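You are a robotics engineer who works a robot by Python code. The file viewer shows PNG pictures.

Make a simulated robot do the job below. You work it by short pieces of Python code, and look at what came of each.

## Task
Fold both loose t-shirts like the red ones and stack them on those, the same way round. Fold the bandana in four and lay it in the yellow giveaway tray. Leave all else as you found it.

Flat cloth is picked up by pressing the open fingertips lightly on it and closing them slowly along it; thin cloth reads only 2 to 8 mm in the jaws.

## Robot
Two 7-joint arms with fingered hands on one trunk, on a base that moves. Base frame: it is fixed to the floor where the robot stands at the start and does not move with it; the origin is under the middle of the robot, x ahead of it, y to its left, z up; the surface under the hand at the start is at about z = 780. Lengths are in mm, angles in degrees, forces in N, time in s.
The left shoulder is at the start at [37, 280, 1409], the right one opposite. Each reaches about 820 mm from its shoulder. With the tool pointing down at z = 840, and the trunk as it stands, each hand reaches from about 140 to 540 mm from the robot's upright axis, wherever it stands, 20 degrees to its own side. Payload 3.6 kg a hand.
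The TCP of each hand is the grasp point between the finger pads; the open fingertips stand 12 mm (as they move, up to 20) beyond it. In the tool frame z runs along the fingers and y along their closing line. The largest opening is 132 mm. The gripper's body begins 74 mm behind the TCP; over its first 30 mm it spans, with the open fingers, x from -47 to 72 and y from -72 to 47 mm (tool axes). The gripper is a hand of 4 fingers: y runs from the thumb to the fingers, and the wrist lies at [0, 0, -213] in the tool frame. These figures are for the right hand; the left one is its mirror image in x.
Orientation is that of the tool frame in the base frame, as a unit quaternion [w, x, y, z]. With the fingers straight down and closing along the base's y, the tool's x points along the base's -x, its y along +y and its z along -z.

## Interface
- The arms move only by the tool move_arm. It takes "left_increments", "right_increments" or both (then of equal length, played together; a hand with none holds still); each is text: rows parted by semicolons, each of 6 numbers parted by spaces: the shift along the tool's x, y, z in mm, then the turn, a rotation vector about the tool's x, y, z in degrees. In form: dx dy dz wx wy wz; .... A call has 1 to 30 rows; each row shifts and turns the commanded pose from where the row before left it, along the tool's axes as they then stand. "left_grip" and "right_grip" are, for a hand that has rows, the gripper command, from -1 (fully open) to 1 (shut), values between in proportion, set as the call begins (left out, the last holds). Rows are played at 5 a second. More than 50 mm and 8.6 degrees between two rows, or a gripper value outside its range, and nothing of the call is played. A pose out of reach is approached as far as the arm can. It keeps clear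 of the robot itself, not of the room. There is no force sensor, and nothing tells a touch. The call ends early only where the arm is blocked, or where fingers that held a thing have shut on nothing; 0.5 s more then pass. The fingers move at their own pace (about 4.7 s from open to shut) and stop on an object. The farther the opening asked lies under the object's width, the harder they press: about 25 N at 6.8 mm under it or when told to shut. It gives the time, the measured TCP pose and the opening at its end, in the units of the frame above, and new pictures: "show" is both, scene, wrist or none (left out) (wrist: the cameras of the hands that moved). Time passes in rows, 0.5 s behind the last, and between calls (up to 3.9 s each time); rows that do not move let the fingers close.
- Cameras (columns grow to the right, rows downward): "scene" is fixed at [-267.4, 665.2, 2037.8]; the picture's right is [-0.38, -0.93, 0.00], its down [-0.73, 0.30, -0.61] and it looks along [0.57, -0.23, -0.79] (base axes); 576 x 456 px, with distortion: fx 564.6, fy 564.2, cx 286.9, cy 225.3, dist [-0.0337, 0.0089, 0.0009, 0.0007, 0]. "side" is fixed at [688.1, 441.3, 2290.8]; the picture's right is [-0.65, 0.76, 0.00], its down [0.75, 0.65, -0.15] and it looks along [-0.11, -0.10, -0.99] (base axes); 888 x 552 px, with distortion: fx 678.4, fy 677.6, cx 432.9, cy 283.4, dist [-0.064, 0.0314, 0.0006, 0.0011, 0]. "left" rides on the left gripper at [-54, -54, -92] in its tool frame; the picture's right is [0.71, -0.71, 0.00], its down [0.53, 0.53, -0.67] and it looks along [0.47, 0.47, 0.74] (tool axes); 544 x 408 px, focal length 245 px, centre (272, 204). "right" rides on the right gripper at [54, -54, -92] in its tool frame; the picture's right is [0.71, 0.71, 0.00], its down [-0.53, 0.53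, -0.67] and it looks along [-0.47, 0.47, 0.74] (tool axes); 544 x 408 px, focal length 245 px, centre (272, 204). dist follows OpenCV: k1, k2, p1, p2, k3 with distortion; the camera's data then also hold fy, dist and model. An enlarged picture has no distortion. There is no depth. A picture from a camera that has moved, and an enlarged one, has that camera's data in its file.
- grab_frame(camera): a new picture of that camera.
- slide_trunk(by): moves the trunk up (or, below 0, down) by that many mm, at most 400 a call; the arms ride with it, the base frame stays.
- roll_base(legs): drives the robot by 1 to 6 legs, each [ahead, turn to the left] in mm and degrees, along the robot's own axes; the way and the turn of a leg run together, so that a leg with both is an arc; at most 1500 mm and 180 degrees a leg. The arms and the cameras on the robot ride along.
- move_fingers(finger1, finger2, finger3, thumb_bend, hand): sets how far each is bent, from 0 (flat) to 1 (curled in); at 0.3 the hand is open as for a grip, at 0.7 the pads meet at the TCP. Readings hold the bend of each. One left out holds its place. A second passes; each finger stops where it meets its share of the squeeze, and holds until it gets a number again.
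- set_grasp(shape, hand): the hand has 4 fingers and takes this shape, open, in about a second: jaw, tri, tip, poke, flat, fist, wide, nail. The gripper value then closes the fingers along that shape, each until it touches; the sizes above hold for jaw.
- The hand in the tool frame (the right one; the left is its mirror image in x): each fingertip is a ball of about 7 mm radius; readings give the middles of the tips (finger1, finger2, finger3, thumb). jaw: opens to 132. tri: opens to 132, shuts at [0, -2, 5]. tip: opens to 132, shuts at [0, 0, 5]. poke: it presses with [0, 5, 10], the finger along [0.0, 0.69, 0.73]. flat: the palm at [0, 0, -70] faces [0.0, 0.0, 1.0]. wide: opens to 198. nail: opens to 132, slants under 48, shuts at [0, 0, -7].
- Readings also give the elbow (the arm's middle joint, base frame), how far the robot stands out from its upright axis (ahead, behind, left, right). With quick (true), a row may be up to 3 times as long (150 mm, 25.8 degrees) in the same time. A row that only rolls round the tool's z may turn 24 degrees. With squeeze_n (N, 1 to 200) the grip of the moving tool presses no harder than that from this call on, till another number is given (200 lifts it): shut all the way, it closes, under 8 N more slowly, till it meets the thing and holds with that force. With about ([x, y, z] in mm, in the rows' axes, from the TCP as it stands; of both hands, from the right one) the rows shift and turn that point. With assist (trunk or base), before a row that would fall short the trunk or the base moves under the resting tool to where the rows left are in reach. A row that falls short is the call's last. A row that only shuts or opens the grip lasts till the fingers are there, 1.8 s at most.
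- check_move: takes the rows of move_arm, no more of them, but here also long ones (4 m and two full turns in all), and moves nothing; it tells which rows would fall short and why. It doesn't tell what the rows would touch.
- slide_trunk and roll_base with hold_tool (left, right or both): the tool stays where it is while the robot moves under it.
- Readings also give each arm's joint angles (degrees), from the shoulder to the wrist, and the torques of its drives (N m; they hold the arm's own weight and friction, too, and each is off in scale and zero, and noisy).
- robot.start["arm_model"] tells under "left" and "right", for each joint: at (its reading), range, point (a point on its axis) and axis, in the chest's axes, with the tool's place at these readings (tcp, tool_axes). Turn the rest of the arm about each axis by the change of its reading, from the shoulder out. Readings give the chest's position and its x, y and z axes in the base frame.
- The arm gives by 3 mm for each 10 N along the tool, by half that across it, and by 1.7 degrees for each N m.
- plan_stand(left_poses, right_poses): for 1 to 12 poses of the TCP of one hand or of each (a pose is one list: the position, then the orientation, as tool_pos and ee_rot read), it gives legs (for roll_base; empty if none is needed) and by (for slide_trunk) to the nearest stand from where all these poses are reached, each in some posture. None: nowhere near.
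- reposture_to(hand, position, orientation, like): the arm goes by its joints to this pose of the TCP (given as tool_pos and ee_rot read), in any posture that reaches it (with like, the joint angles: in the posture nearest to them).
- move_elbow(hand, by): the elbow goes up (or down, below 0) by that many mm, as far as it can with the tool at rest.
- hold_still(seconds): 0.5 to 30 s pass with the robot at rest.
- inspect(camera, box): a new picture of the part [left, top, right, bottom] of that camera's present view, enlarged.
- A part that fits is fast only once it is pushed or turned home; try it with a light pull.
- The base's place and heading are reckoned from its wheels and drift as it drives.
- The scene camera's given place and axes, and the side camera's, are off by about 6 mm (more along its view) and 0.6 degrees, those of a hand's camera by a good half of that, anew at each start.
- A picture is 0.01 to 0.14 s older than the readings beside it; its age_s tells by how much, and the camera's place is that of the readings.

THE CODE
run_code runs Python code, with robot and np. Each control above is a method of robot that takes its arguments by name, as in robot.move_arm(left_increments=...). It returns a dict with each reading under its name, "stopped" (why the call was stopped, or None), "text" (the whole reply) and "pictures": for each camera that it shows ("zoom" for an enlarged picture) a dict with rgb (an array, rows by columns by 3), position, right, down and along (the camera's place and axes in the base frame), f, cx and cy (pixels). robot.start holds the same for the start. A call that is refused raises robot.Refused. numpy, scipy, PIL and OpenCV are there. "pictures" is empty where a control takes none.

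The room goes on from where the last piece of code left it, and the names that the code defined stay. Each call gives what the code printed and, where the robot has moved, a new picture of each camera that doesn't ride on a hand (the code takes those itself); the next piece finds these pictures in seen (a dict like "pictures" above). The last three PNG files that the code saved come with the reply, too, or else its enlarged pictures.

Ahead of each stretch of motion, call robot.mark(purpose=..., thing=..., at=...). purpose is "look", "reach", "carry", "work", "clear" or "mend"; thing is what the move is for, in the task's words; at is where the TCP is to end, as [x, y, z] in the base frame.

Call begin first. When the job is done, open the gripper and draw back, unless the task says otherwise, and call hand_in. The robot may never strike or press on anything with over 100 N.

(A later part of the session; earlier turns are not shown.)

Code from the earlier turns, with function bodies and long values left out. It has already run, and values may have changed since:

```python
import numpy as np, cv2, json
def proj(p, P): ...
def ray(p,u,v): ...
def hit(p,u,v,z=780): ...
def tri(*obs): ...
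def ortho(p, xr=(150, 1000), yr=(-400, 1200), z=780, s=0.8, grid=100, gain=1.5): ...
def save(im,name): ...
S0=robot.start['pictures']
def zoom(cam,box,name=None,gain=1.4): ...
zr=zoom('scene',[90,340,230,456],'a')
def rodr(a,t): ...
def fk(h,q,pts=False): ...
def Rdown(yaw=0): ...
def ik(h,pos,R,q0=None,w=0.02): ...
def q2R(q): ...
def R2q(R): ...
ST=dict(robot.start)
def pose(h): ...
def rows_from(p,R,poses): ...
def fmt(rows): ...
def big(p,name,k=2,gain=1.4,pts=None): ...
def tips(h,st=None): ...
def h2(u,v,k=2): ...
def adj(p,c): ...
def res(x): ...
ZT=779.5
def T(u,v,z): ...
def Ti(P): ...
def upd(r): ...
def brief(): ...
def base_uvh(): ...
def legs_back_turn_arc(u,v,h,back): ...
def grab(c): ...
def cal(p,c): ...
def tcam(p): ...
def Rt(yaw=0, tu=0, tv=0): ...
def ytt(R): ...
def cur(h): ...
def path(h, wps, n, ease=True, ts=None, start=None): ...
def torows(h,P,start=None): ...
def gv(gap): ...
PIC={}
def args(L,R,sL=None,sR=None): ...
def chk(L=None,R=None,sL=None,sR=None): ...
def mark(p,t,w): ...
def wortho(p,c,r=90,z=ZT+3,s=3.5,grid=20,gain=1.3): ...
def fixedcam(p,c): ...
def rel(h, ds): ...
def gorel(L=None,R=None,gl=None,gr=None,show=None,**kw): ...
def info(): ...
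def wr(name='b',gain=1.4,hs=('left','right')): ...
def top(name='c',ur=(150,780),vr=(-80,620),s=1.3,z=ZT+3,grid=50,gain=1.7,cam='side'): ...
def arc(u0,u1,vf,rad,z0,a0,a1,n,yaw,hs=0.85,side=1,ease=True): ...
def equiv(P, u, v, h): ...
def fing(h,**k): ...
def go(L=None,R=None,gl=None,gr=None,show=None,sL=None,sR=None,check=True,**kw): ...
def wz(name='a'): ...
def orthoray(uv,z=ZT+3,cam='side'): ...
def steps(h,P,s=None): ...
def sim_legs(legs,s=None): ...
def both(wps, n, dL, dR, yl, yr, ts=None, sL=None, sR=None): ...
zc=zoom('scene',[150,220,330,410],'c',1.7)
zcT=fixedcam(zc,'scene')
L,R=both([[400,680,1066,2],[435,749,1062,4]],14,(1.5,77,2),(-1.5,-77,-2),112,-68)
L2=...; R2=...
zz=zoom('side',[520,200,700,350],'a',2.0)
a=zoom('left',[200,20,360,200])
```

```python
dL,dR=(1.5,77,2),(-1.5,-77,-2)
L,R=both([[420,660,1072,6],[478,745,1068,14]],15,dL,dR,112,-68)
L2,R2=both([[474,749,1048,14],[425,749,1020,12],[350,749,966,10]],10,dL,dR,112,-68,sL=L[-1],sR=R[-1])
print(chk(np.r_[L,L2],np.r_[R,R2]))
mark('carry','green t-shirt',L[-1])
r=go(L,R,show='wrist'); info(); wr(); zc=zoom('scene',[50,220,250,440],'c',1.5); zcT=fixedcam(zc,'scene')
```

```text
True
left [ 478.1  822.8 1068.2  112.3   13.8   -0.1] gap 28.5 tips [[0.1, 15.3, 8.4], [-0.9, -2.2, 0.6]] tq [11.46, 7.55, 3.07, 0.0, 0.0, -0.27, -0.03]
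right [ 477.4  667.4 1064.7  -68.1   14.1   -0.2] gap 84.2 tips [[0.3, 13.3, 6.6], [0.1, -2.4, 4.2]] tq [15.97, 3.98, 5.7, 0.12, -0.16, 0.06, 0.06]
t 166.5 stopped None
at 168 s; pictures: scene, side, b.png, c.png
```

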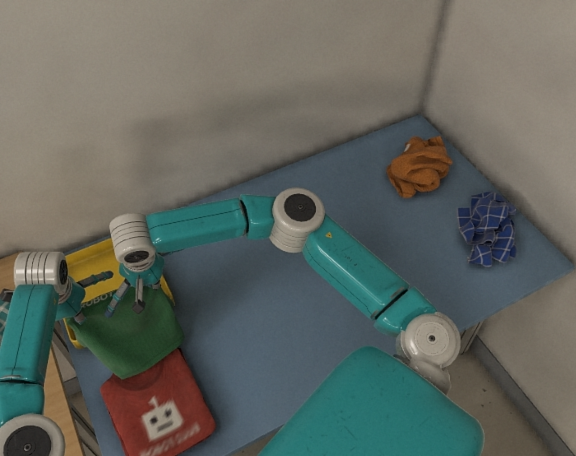

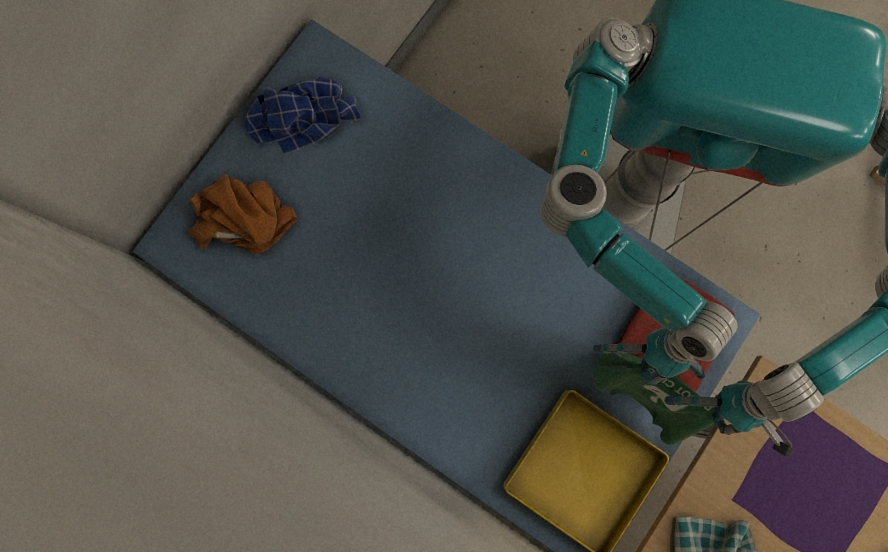

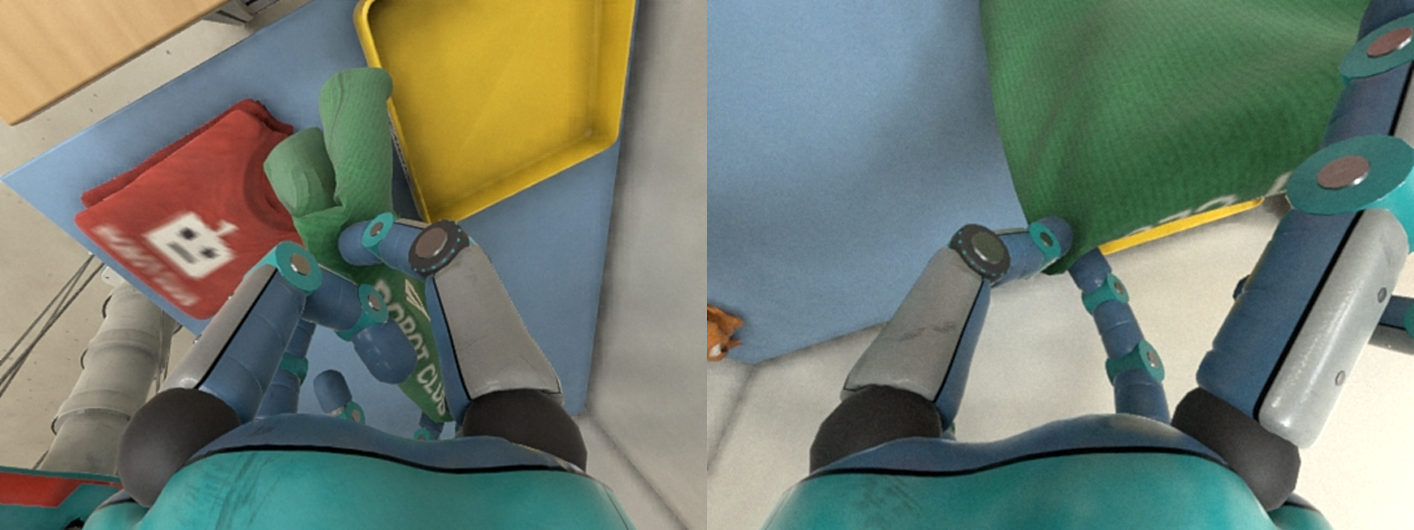

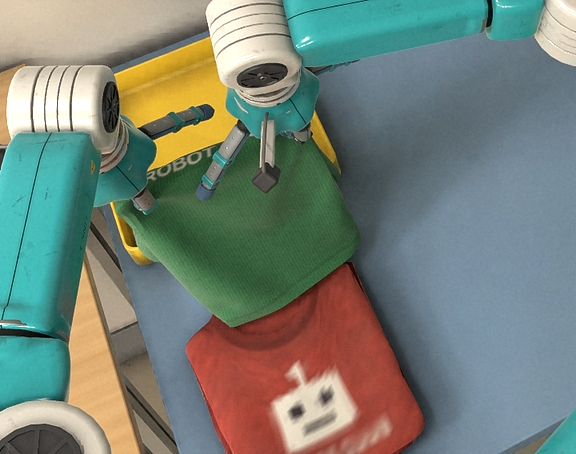

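```python
zc=zoom('scene',[50,240,230,420],'c',1.5); zcT=fixedcam(zc,'scene')
PIC['left']=grab('left'); PIC['right']=grab('right'); wr()
zz=zoom('side',[570,300,780,470],'a',2.0)
```

```text
at 168 s; pictures: c.png, b.png, a.png
```

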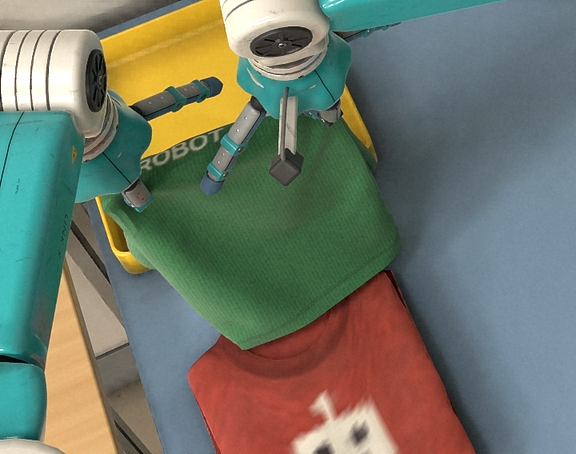

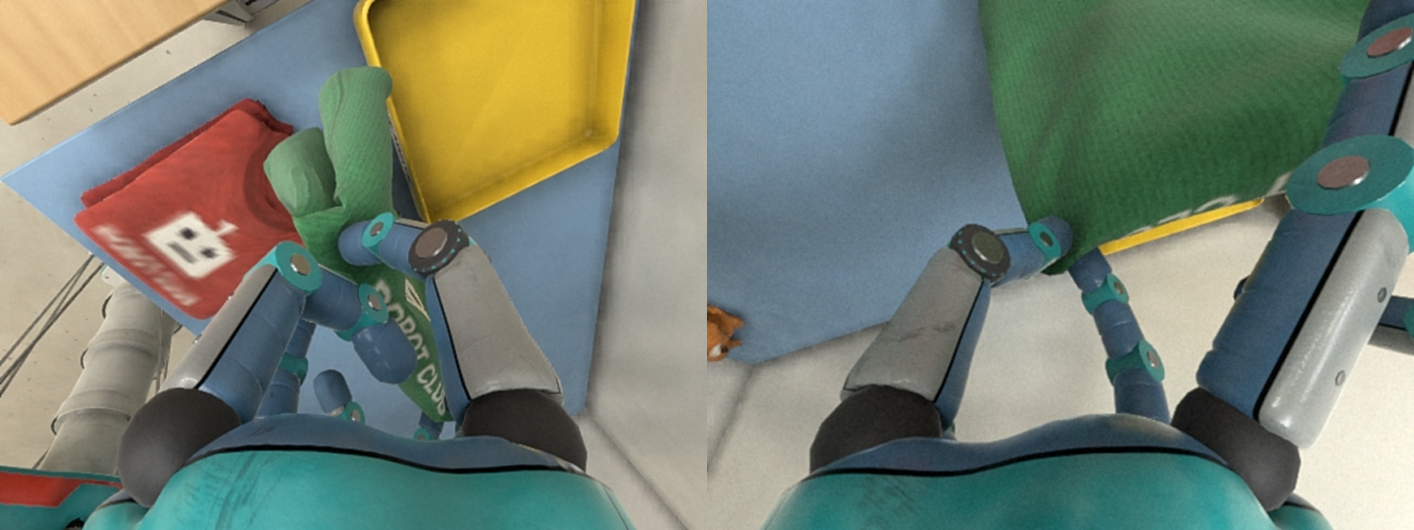

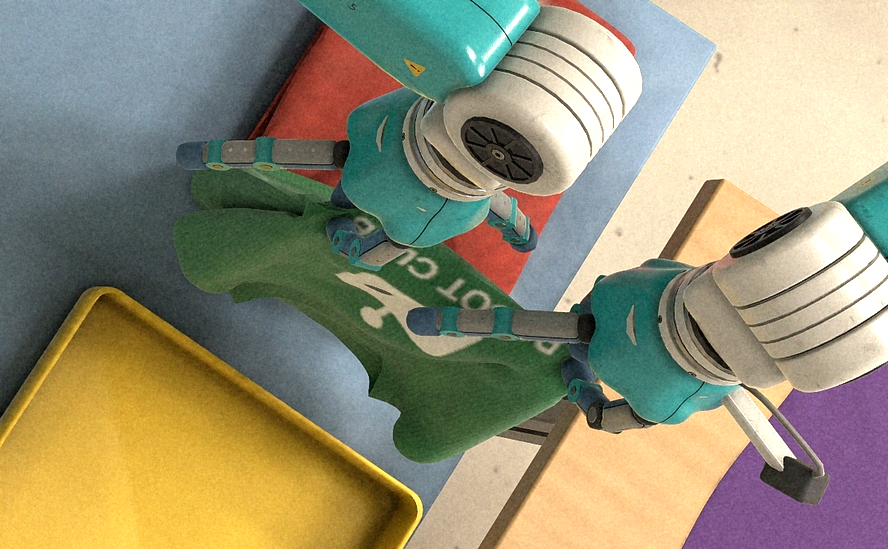

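```python
print([hit(zcT,243,348,z).round() for z in (800,815)],[hit(zcT,398,262,z).round() for z in (790,815,830)])
print('red eye now',hit(zcT,362,437,818),'start',hit(fixedcam(zr,'scene'),320,285,818))
L,R=both([[480,749,1102,15]],5,dL,dR,112,-68)
mark('mend','green t-shirt',L[-1])
r=go(L,R,show='wrist'); info(); upd(robot.hold_still(seconds=0.6)); PIC['left']=grab('left'); wr(); zc=zoom('scene',[40,220,220,400],'c',1.5); zcT=fixedcam(zc,'scene')
```

```text
[array([431., 802., 800.]), array([423., 801., 815.])] [array([451., 644., 790.]), array([438., 645., 815.]), array([430., 646., 830.])]
red eye now [295.22 732.41 818.  ] start [297.9  734.07 818.  ]
left [ 481.8  825.4 1104.1  111.9   15.     0.1] gap 28.5 tips [[0.1, 15.3, 8.4], [-0.9, -2.2, 0.6]] tq [11.46, 7.61, 2.4, -0.15, -0.05, -0.28, -0.04]
right [ 478.2  671.9 1100.1  -68.2   14.7    0.1] gap 84.2 tips [[0.3, 13.3, 6.6], [0.1, -2.4, 4.2]] tq [15.25, 3.35, 5.2, -0.33, -0.19, 0.04, 0.1]
t 169.2 stopped None
at 170 s; pictures: scene, side, b.png, c.png
```

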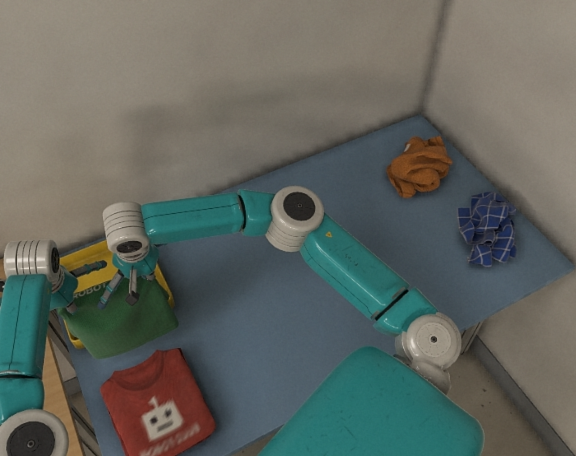

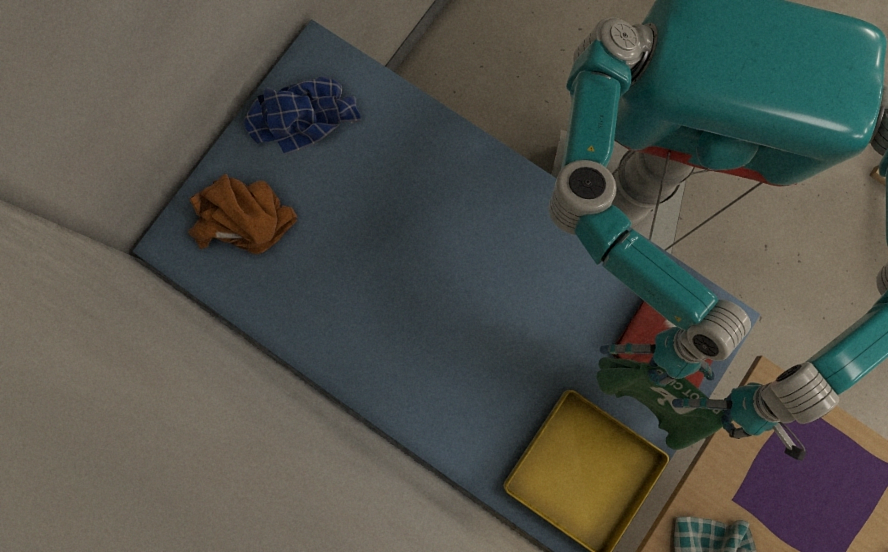

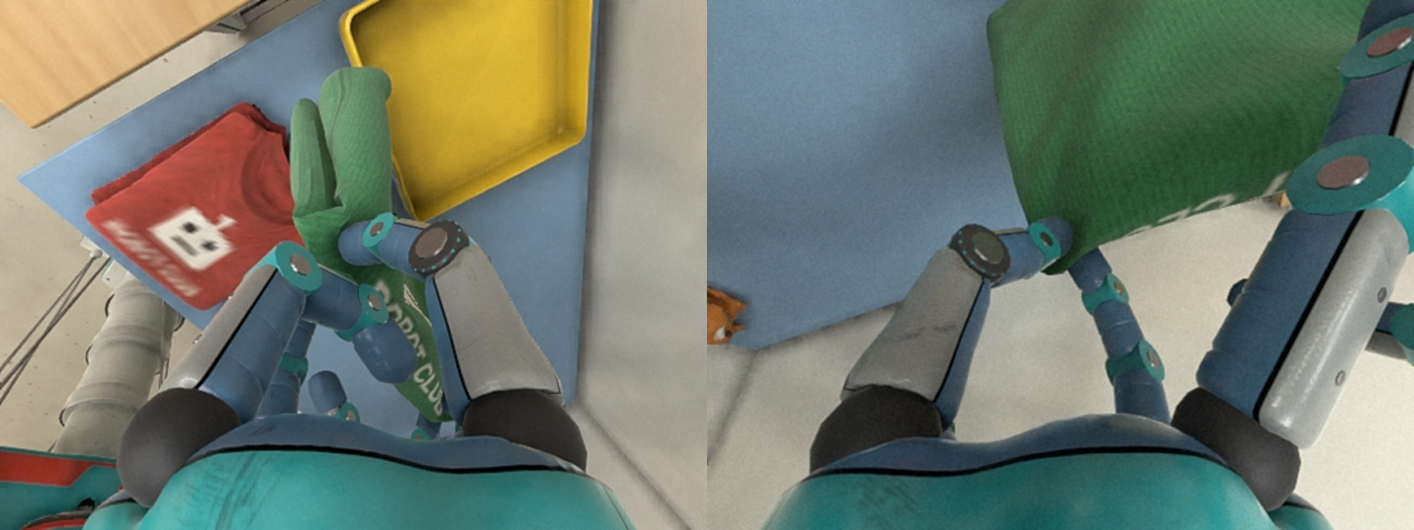

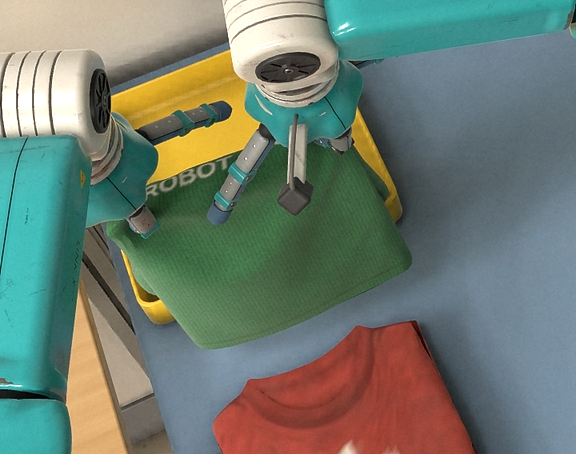

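```python
PIC['right']=grab('right')
print(tri((zcT,201,347),(tcam(PIC['left']),*h2(305,98,1.3))), tri((zcT,411,264),(tcam(PIC['right']),*h2(989-707,22,1.3))))
for z in (830,845,860): print(z,hit(zcT,201,347,z),hit(zcT,411,264,z))
pLw=tcam(PIC['left'])
for n,a,b in [('eyeL',(188,229),(264,313)),('eyeR',(194,252),(320,285))]:
    print(n,tri((pLw,*h2(*a,1.3)),(fixedcam(zr,'scene'),*b)))
print('table corner',hit(pLw,*h2(18,178,1.3),783),hit(fixedcam(S0['side'],'side'),760,318,ZT))
```

```text
(array([498.64, 836.64, 823.52]), [4.661153541305462, 4.661153541305375]) (array([470.49, 638.74, 852.61]), [0.5541208618393706, 0.5541208618392413])
830 [492.24 839.77 830.  ] [483.08 638.28 830.  ]
845 [483.55 837.89 845.  ] [474.5 638.9 845. ]
860 [474.86 836.02 860.  ] [465.92 639.52 860.  ]
eyeL (array([299.5 , 766.97, 813.76]), [0.7709737043353202, 0.7709737043352599])
eyeR (array([292.22, 737.5 , 826.69]), [4.2354019906229805, 4.235401990623024])
table corner [181.   893.45 783.  ] [182.53 892.9  779.5 ]
at 170 s; pictures: none, as the robot has not moved
```

```python
L,R=both([[456,758,1076,14],[410,757,1036,13],[335,753,970,12]],11,dL,dR,112,-68)
mark('carry','green t-shirt',L[-1])
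r=go(L,R,show='wrist'); info(); wr(); zc=zoom('scene',[50,260,240,456],'c',1.5); zz=zoom('side',[570,240,790,430],'a',2.0)
```

```text
left [335.9 829.4 971.8 112.1  12.1  -0.4] gap 28.3 tips [[-0.5, 14.4, 7.9], [-0.9, -2.2, 0.6]] tq [9.08, 5.29, 4.15, -0.2, 0.02, -0.19, -0.19]
right [333.7 675.7 968.4 -67.7  12.3   0.2] gap 84.3 tips [[0.3, 13.3, 6.6], [0.1, -2.4, 4.2]] tq [13.62, 2.74, 6.13, -0.41, -0.06, -0.04, -0.02]
t 172.8 stopped None
at 173 s; pictures: scene, side, b.png, c.png, a.png
```

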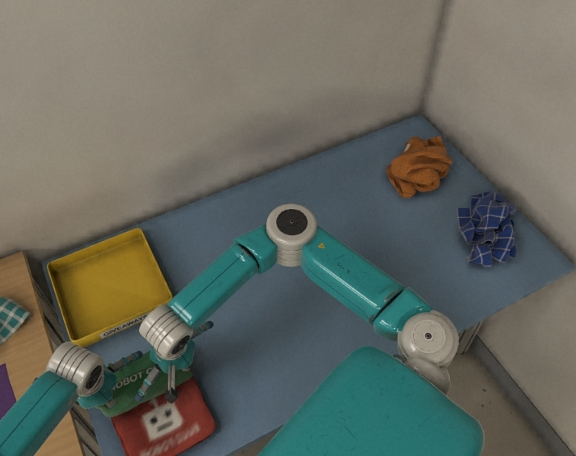

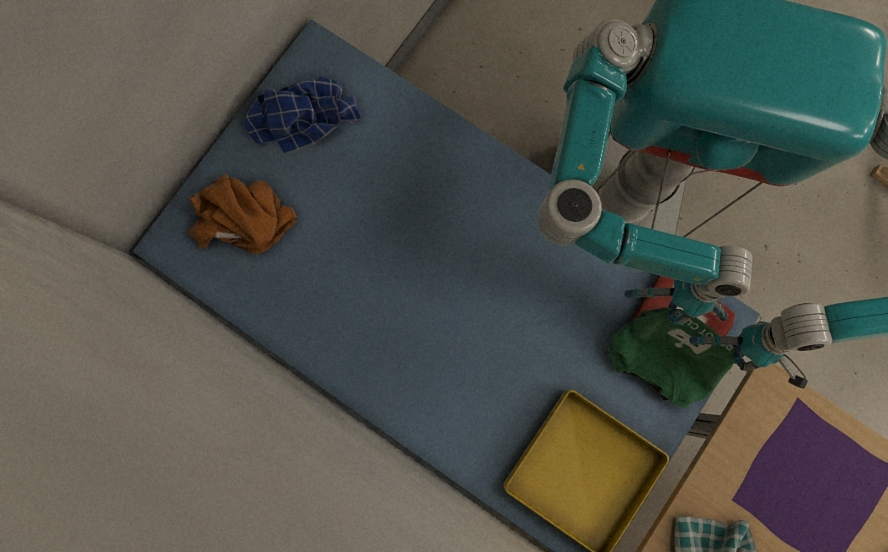

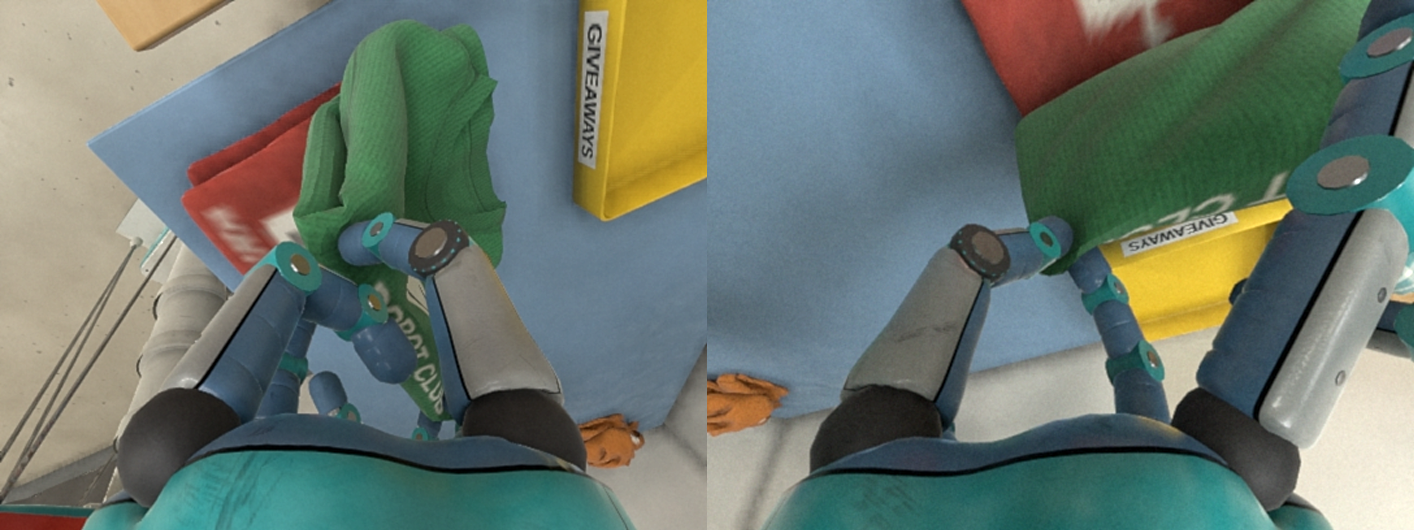

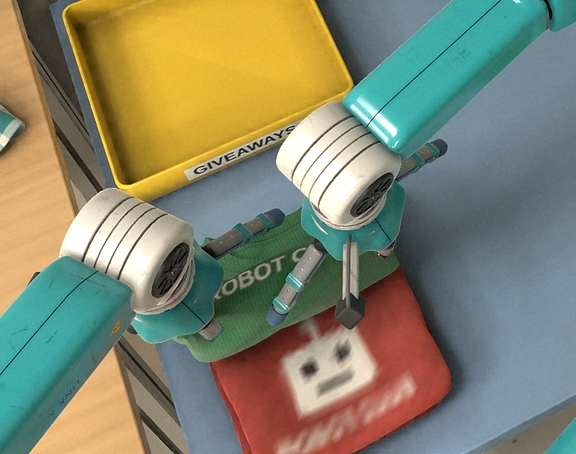

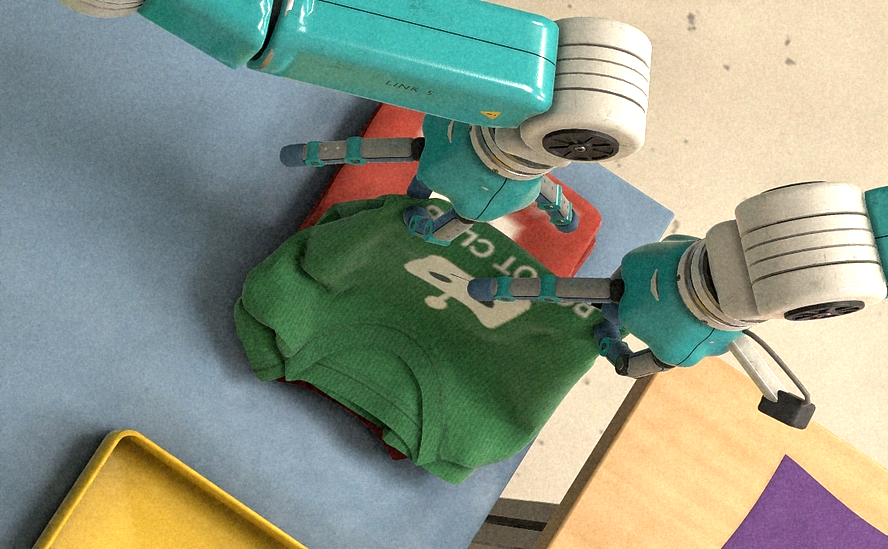

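```python
L,R=both([[275,750,902,11],[245,749,855,10],[237,749,837,10]],10,dL,dR,112,-68)
mark('carry','green t-shirt',L[-1])
r=go(L,R,show='wrist'); info(); wr(); zc=zoom('scene',[70,300,240,456],'c',1.5); _=top('a',ur=(160,520),vr=(580,920),s=2.3,grid=20,z=830)
```

```text
left [238.5 825.6 841.4 112.1  10.1   0.1] gap 28.2 tips [[0.2, 13.7, 7.7], [-0.9, -2.2, 0.6]] tq [6.61, 4.1, 2.58, 1.56, 0.16, -0.1, -0.09]
right [235.3 672.7 838.3 -68.3  10.3   0.2] gap 84.2 tips [[0.3, 13.3, 6.6], [0.0, -1.3, 3.7]] tq [10.35, 0.84, 4.01, 1.66, 0.67, 0.44, 0.08]
t 175.5 stopped None
at 177 s; pictures: scene, side, b.png, c.png, a.png
```

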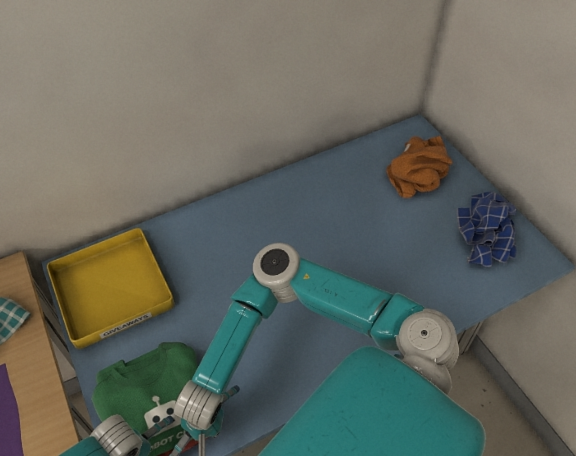

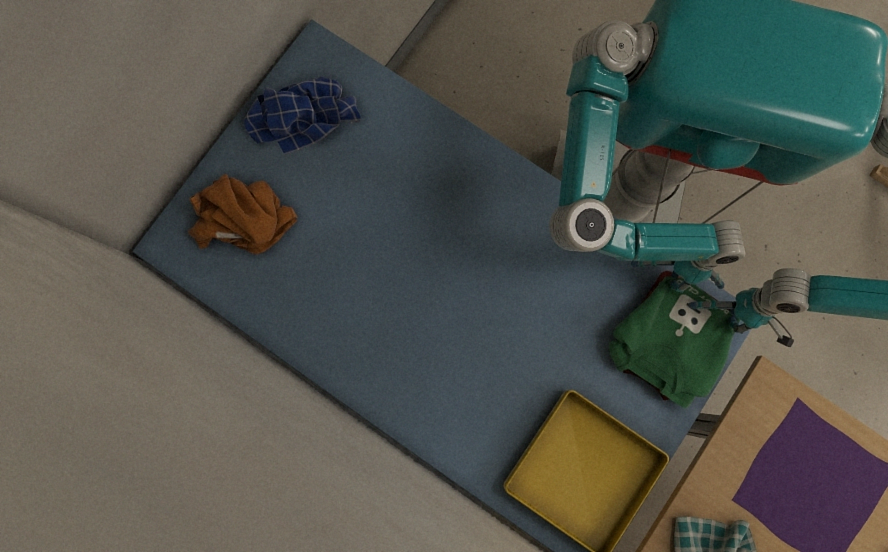

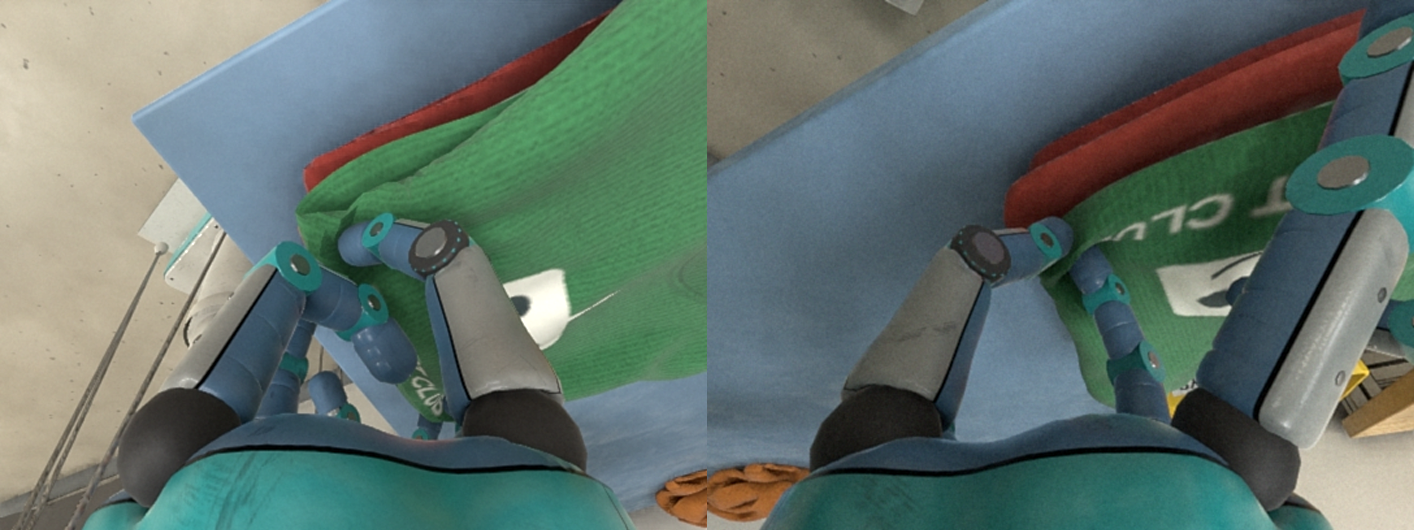

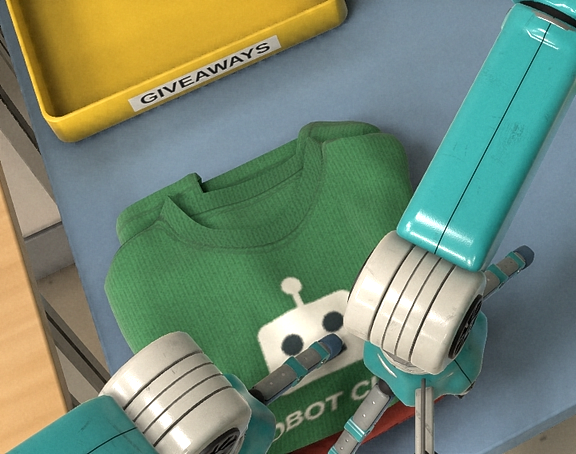

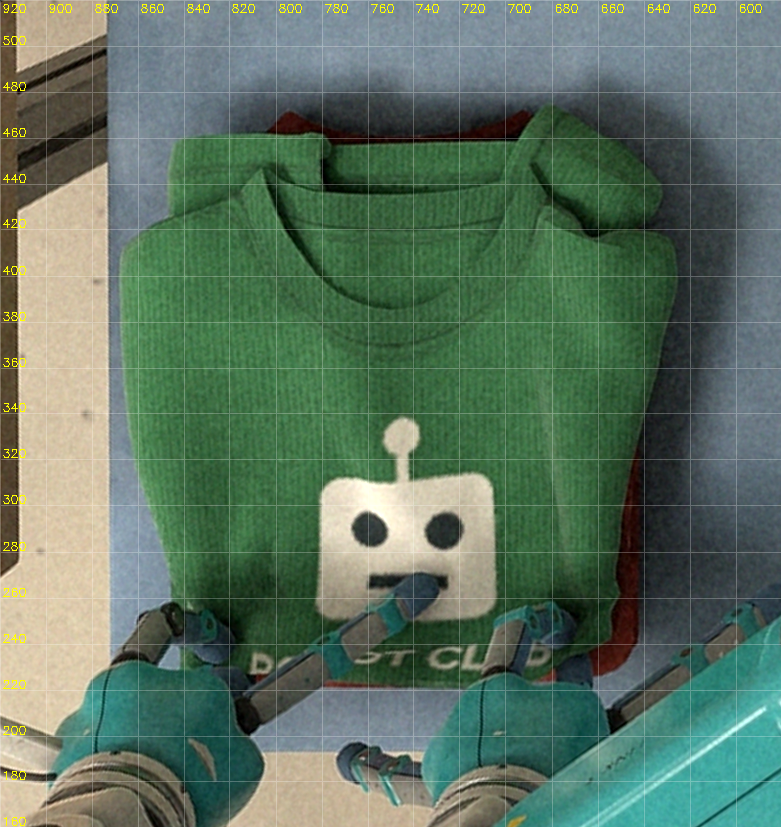

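```python
mark('clear','green t-shirt',[260,600,920])
fing('left',finger2=0.55,thumb_bend=0.68); fing('right',finger2=0.68,thumb_bend=0.55)
L=path('left',[[232,828,870,112,8,0],[200,870,930,112,0,0]],9); R=path('right',[[229,668,868,-68,8,0],[270,560,930,-68,0,0]],9)
r=go(L,R,show='wrist'); info(); wr(); zc=zoom('scene',[70,300,240,456],'c',1.5); _=top('a',ur=(160,520),vr=(580,920),s=2.3,grid=20,z=830)
```

```text
left [1.0, 0.58, 0.0, 0.7] [[16.8, -0.5, -37.8], [-0.3, 24.5, 8.7], [99.1, 0.1, -12.6], [-1.0, -5.7, 2.7]]
right [0.01, 0.68, 0.01, 0.55] [[98.0, 0.4, -10.8], [0.0, 10.9, 5.3], [-98.3, -0.5, -10.5], [0.2, -32.2, 4.8]]
left [200.2 870.1 929.6 111.8  -0.3   0. ] gap 29.4 tips [[0.0, 30.4, 5.1], [-0.5, -5.0, 1.5]] tq [7.24, 4.52, 3.62, 0.94, -0.01, -0.09, -0.05]
right [270.1 559.8 928.3 -68.1  -0.1  -0.2] gap 89.3 tips [[0.5, 9.3, 5.0], [0.2, -32.2, 4.8]] tq [12.58, 2.17, 5.53, 0.05, 0.19, -0.08, 0.11]
t 181.9 stopped None
at 182 s; pictures: scene, side, b.png, c.png, a.png
```

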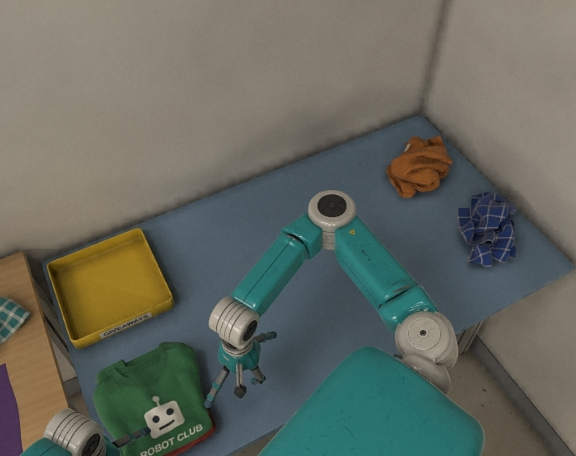

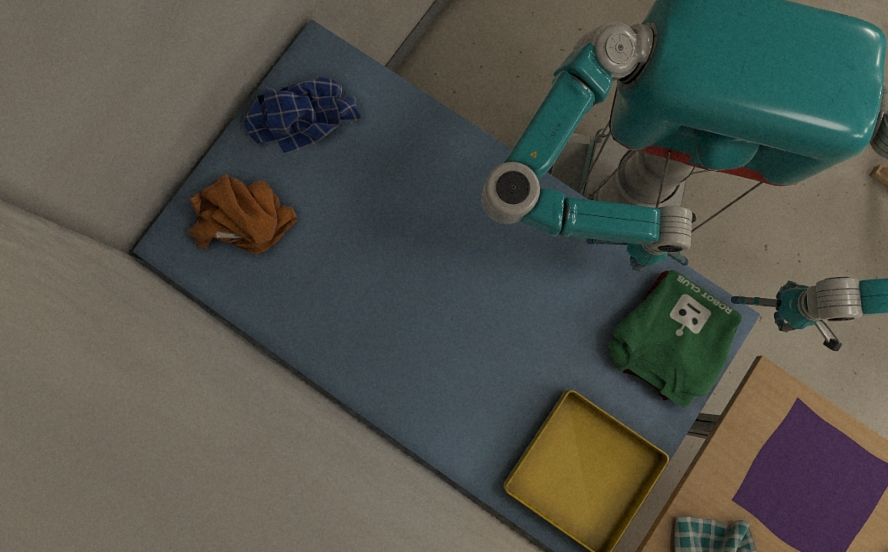

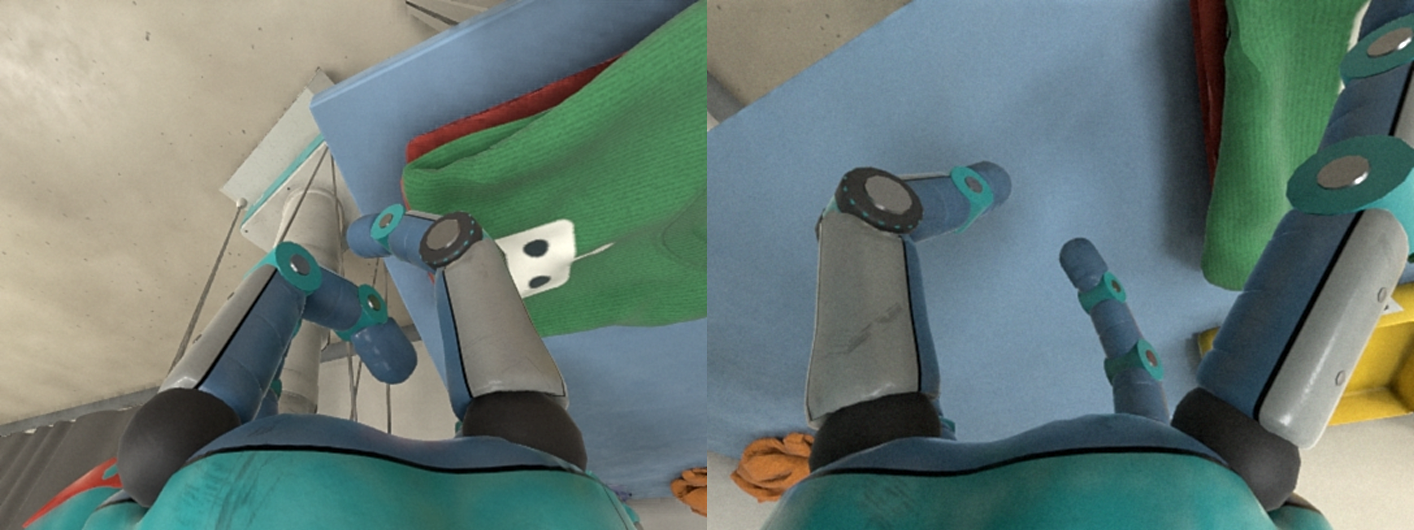

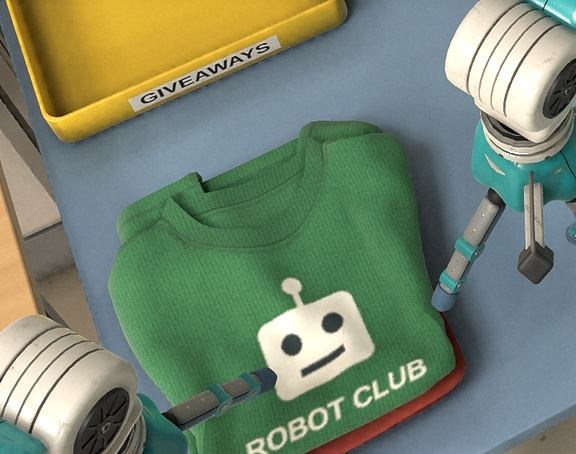

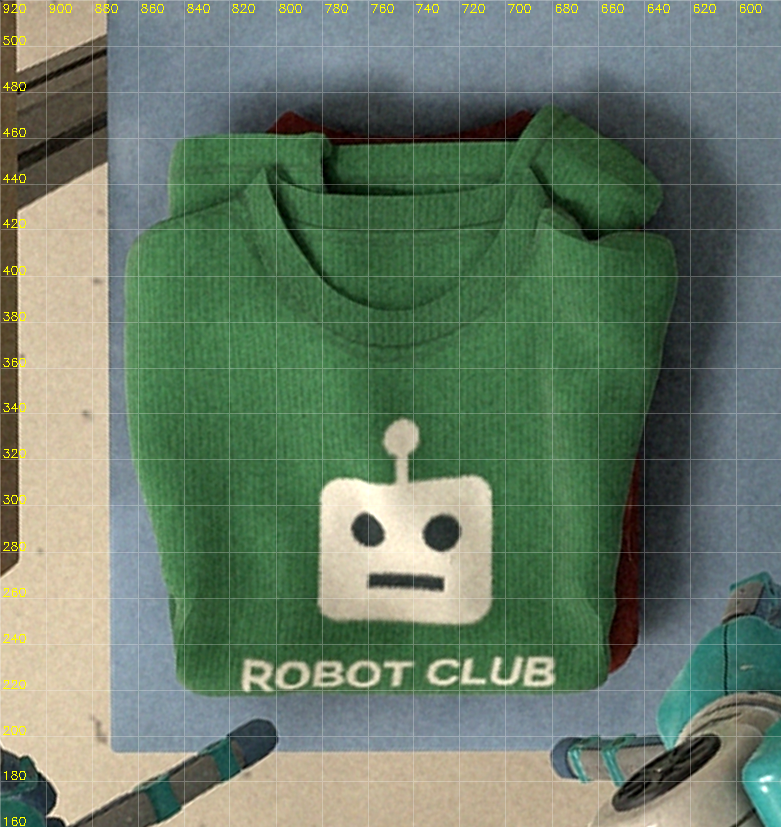

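```python
zcT=fixedcam(zc,'scene')
for n,a,b in [('neckL',(447,805),(166,198)),('neckR',(447,689),(322,143)),('eyeL',(289,760),(292,344)),('eyeR',(288,728),(332,322)),('dot',(330,745),(291,286)),('hemflapL',(461,780),(197,173)),('hemL',(460,843),(119,214)),('hemR',(474,680),(310,122))]:
    print(n,tri(orthoray(a,830),(zcT,*b)))
def onplane(p,u,v,ax,val):
    d=ray(p,u,v); t=(val-p['position'][ax])/d[ax]; return p['position']+t*d
pRw=tcam(PIC['right']); pLw=tcam(PIC['left'])
print('R silhouette',[onplane(pRw,*h2(x-707,y,1.3),1,vv).round() for x,y,vv in [(1204,268,634),(1210,230,640),(1215,180,648)]])
print('L silhouette',[onplane(pLw,*h2(x,y,1.3),1,vv).round() for x,y,vv in [(690,5,858),(640,42,858),(590,70,856)]])
a=zoom('right',[340,80,480,260]); b=zoom('left',[380,0,544,150]); save(np.clip(np.hstack([b['rgb'],a['rgb']])*1.6,0,255).astype(np.uint8),'a')
```

```text
neckL (array([447.66, 808.19, 830.58]), [3.274252640596236, 3.274252640596637])
neckR (array([443.97, 688.6 , 818.68]), [2.95661089367354, 2.9566108936735733])
eyeL (array([290.67, 759.59, 835.34]), [0.9624863121298203, 0.9624863121296175])
eyeR (array([290.9 , 727.09, 839.13]), [1.2775854263314181, 1.2775854263313273])
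dot (array([332.1 , 744.99, 836.85]), [1.692067092165122, 1.692067092165031])
hemflapL (array([460.35, 782.5 , 825.59]), [1.2164000280893799, 1.216400028089469])
hemL (array([458.32, 847.94, 819.71]), [1.5498859947684274, 1.54988599476859])
hemR (array([470.52, 686.49, 807.81]), [1.8248994868942494, 1.8248994868942265])
R silhouette [array([432., 634., 803.]), array([377., 640., 817.]), array([336., 648., 816.])]
L silhouette [array([398., 858., 791.]), array([362., 858., 813.]), array([335., 856., 818.])]
at 182 s; pictures: a.png
```

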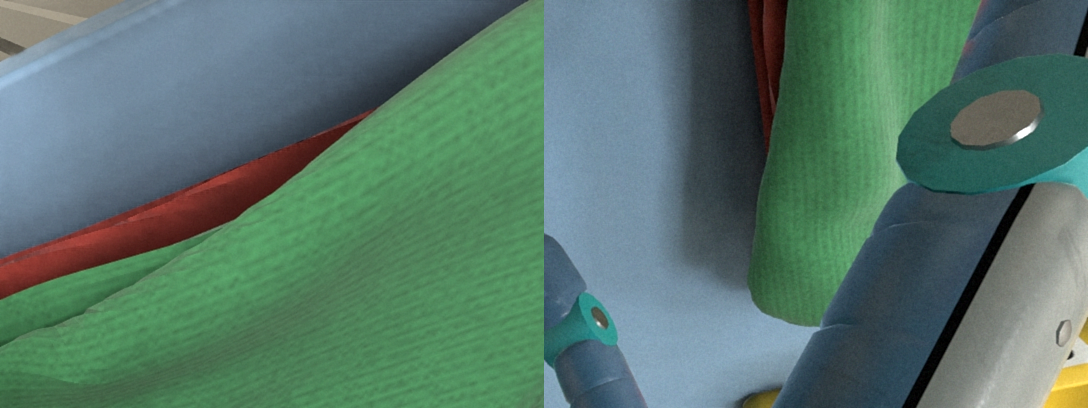

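```python
mark('mend','green t-shirt',[395,855,833])
fing('left',finger1=0.0,finger3=1.0,finger2=0.57,thumb_bend=0.57); fing('right',finger1=1.0,finger2=0.57,thumb_bend=0.57)
L=path('left',[[300,890,925,55,0,-15],[393,885,880,0,0,-35]],20); R=path('right',[[330,580,920,-34,0,15],[393,612,876,0,0,35]],20)
print(steps('left',L),steps('right',R))
r=go(L,R,show='wrist'); info(); wr(); print(ST['left_fingertips'],ST['right_fingertips']); _=top('a',ur=(160,520),vr=(560,940),s=2.1,grid=20,z=830)
```

```text
left [0.74, 0.56, 0.41, 0.57] [[-6.3, -0.1, -4.7], [0.1, 30.6, 5.2], [53.6, -0.1, 9.6], [0.0, -28.6, 4.7]]
right [0.44, 0.56, 0.01, 0.56] [[48.4, 0.3, 10.8], [-0.5, 29.0, 4.9], [-98.3, -0.5, -10.5], [0.0, -30.6, 4.8]]
(np.float64(12.7), np.float64(7.7)) (np.float64(9.7), np.float64(5.0))
left [392.9 885.1 879.5  -0.1   0.  -35.1] gap 89.4 tips [[0.1, 30.6, 5.2], [0.2, -30.3, 4.8]] tq [11.36, 7.0, 3.39, 2.04, 0.39, -0.17, -0.05]
right [392.7 611.5 875.7  -0.2  -0.1  34.8] gap 41.0 tips [[-0.5, 29.0, 4.9], [0.0, -30.6, 4.8]] tq [11.91, 3.99, 6.58, 1.71, -0.07, 0.52, 0.09]
t 188.9 stopped None
[[-99.4, -0.2, -11.1], [0.1, 30.6, 5.2], [-16.6, -0.9, -38.4], [0.2, -30.3, 4.8]] [[-17.0, 0.0, -37.5], [-0.5, 29.0, 4.9], [-98.3, -0.5, -10.5], [0.0, -30.6, 4.8]]
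at 189 s; pictures: scene, side, b.png, a.png
```

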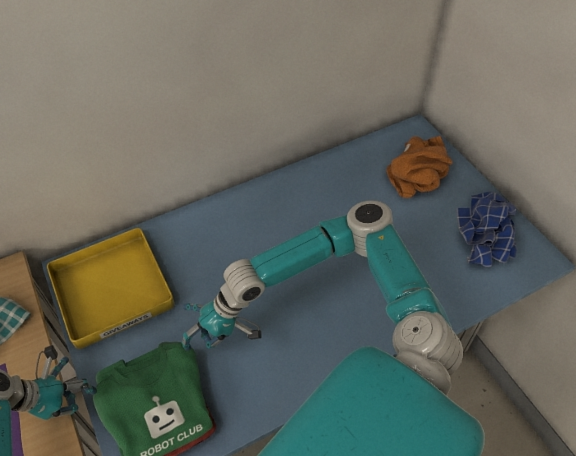

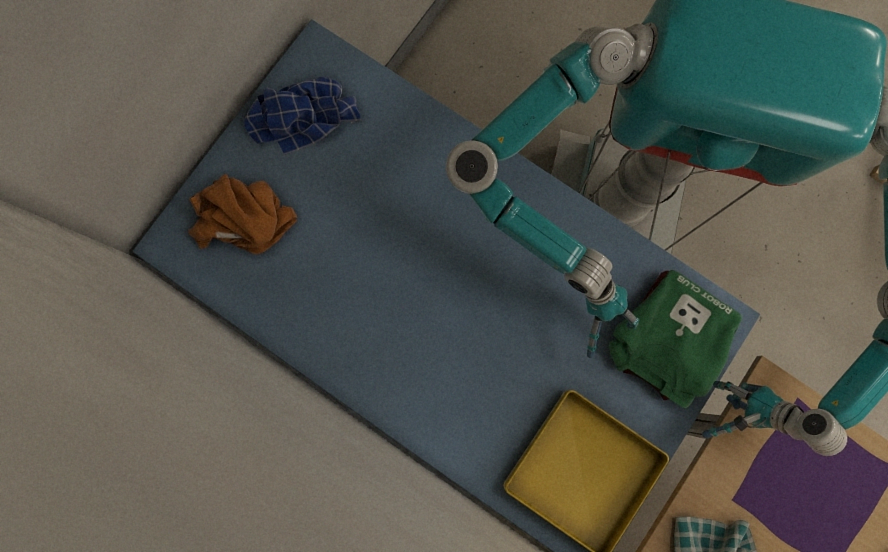

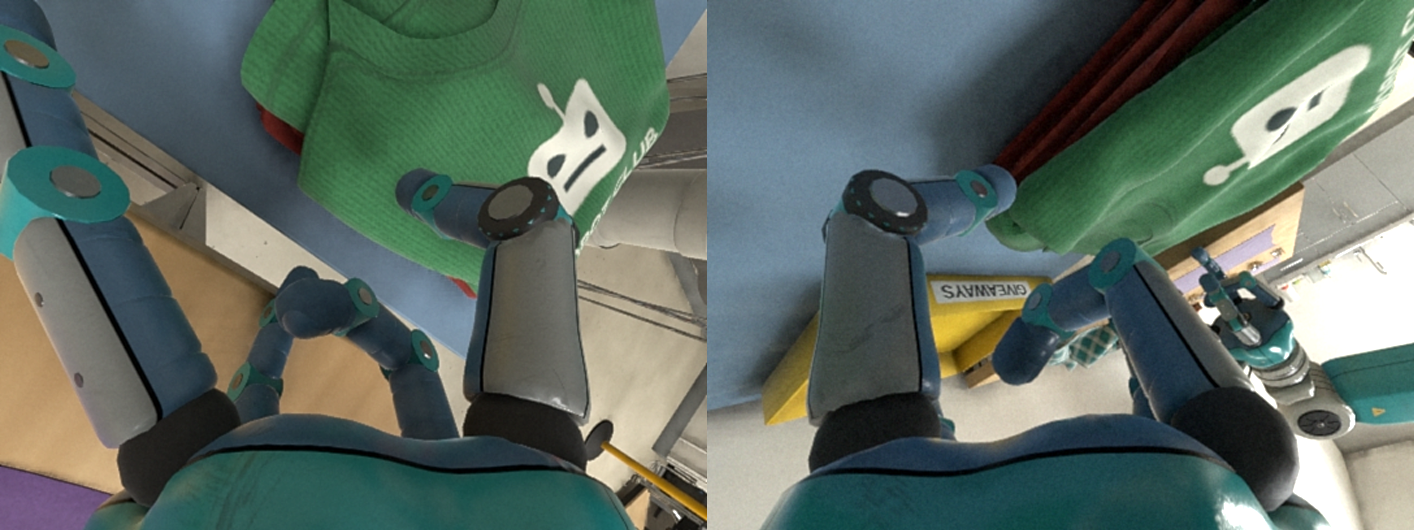

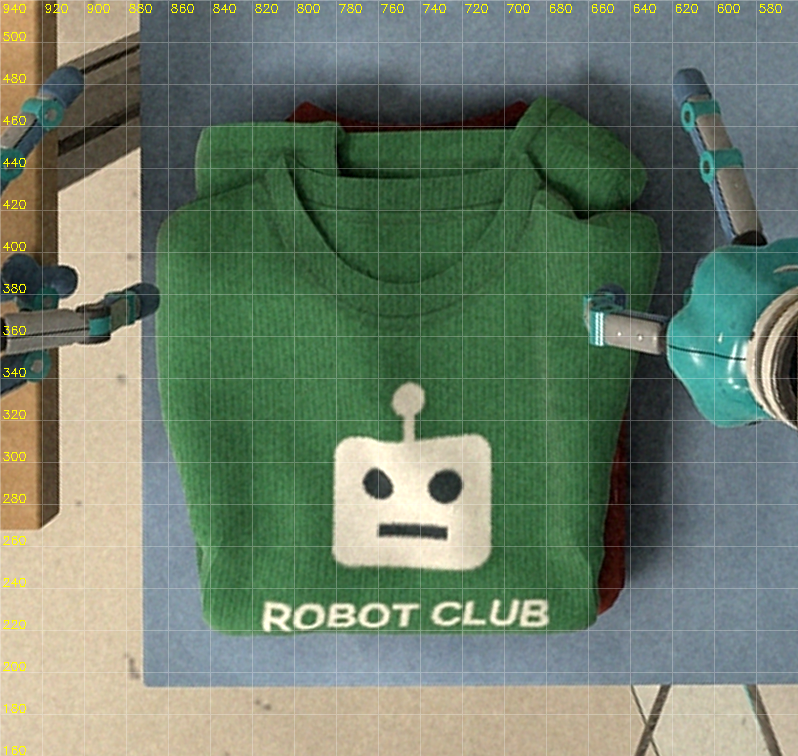

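```python
pRw=tcam(PIC['right']); pLw=tcam(PIC['left'])
print('L corner',tri((pLw,*h2(300,186,1.3)),orthoray((415,862),830)))
print('L silhouette',[onplane(pLw,*h2(x,y,1.3),1,vv).round() for x,y,vv in [(330,211,864),(380,243,862)]])
print('R silhouette',[onplane(pRw,*h2(x-707,y,1.3),1,vv).round() for x,y,vv in [(1025,186,630),(1080,140,645),(1150,85,652)]])
print('R eye',tri((pRw,*h2(1277-707,120,1.3)),orthoray((288,728),830)))
a=zoom('right',[200,80,380,220]); save(np.clip(a['rgb']*1.8,0,255).astype(np.uint8),'a')
```

```text
L corner (array([409.47, 868.88, 809.87]), [1.107930224823881, 1.1079302248237581])
L silhouette [array([374., 864., 774.]), array([337., 862., 793.])]
R silhouette [array([404., 630., 827.]), array([373., 645., 818.]), array([335., 652., 818.])]
R eye (array([292.73, 725.59, 840.41]), [1.6785057962319394, 1.6785057962318388])
at 189 s; pictures: a.png
```

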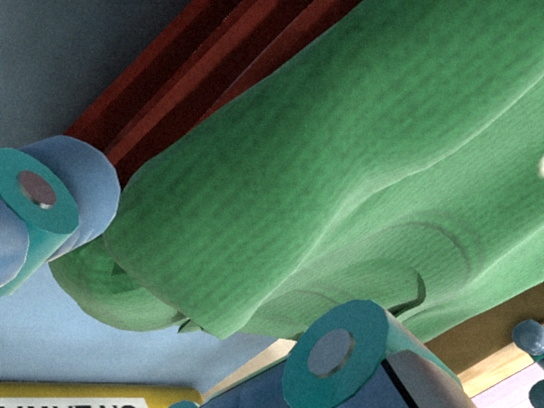

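```python
fing('left',finger2=0.5,thumb_bend=0.68); fing('right',finger2=0.68,thumb_bend=0.52)
L=path('left',[[389,884,848,0,8,-54],[388,861,833,0,9,-57]],10); R=path('right',[[384,620,850,0,0,48],[383,641,833,0,0,50]],10)
mark('mend','green t-shirt',L[-1])
r=go(L,R,show='wrist'); info(); wz('b'); _=top('a',ur=(260,520),vr=(560,940),s=2.6,grid=20,z=830); zc=zoom('scene',[60,310,240,440],'c',1.5)
```

```text
left [0.0, 0.51, 1.0, 0.7] [[-99.4, -0.2, -11.1], [-0.1, 37.8, 4.9], [-16.6, -0.9, -38.4], [-0.4, -10.6, 5.6]]
right [1.0, 0.67, 0.01, 0.52] [[-17.0, 0.0, -37.5], [-0.5, 10.8, 5.4], [-98.3, -0.5, -10.5], [0.7, -37.2, 4.9]]
STOP/EXTRA stopped in row 7 (left hand): the arm was blocked; the commanded pose is now the measured one {'stopped in row 7 (left hand)': 'the arm was blocked; the commanded pose is now the measured one'}
left [398.1 901.5 885.1   0.2   9.  -47.9] gap 84.8 tips [[0.6, 26.0, -1.4], [0.2, -5.7, 2.2]] tq [6.18, 5.78, 0.97, 1.36, -0.53, 0.45, 0.11]
right [384.6 616.6 855.7   0.3  -0.2  46.5] gap 45.0 tips [[-0.5, 10.8, 5.4], [0.7, -37.2, 4.9]] tq [12.01, 3.74, 6.18, 2.28, 0.11, 0.58, 0.07]
t 193.7 stopped stopped in row 7 (left hand): the arm was blocked; the commanded pose is now the measured one
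at 194 s; pictures: scene, side, b.png, a.png, c.png
```

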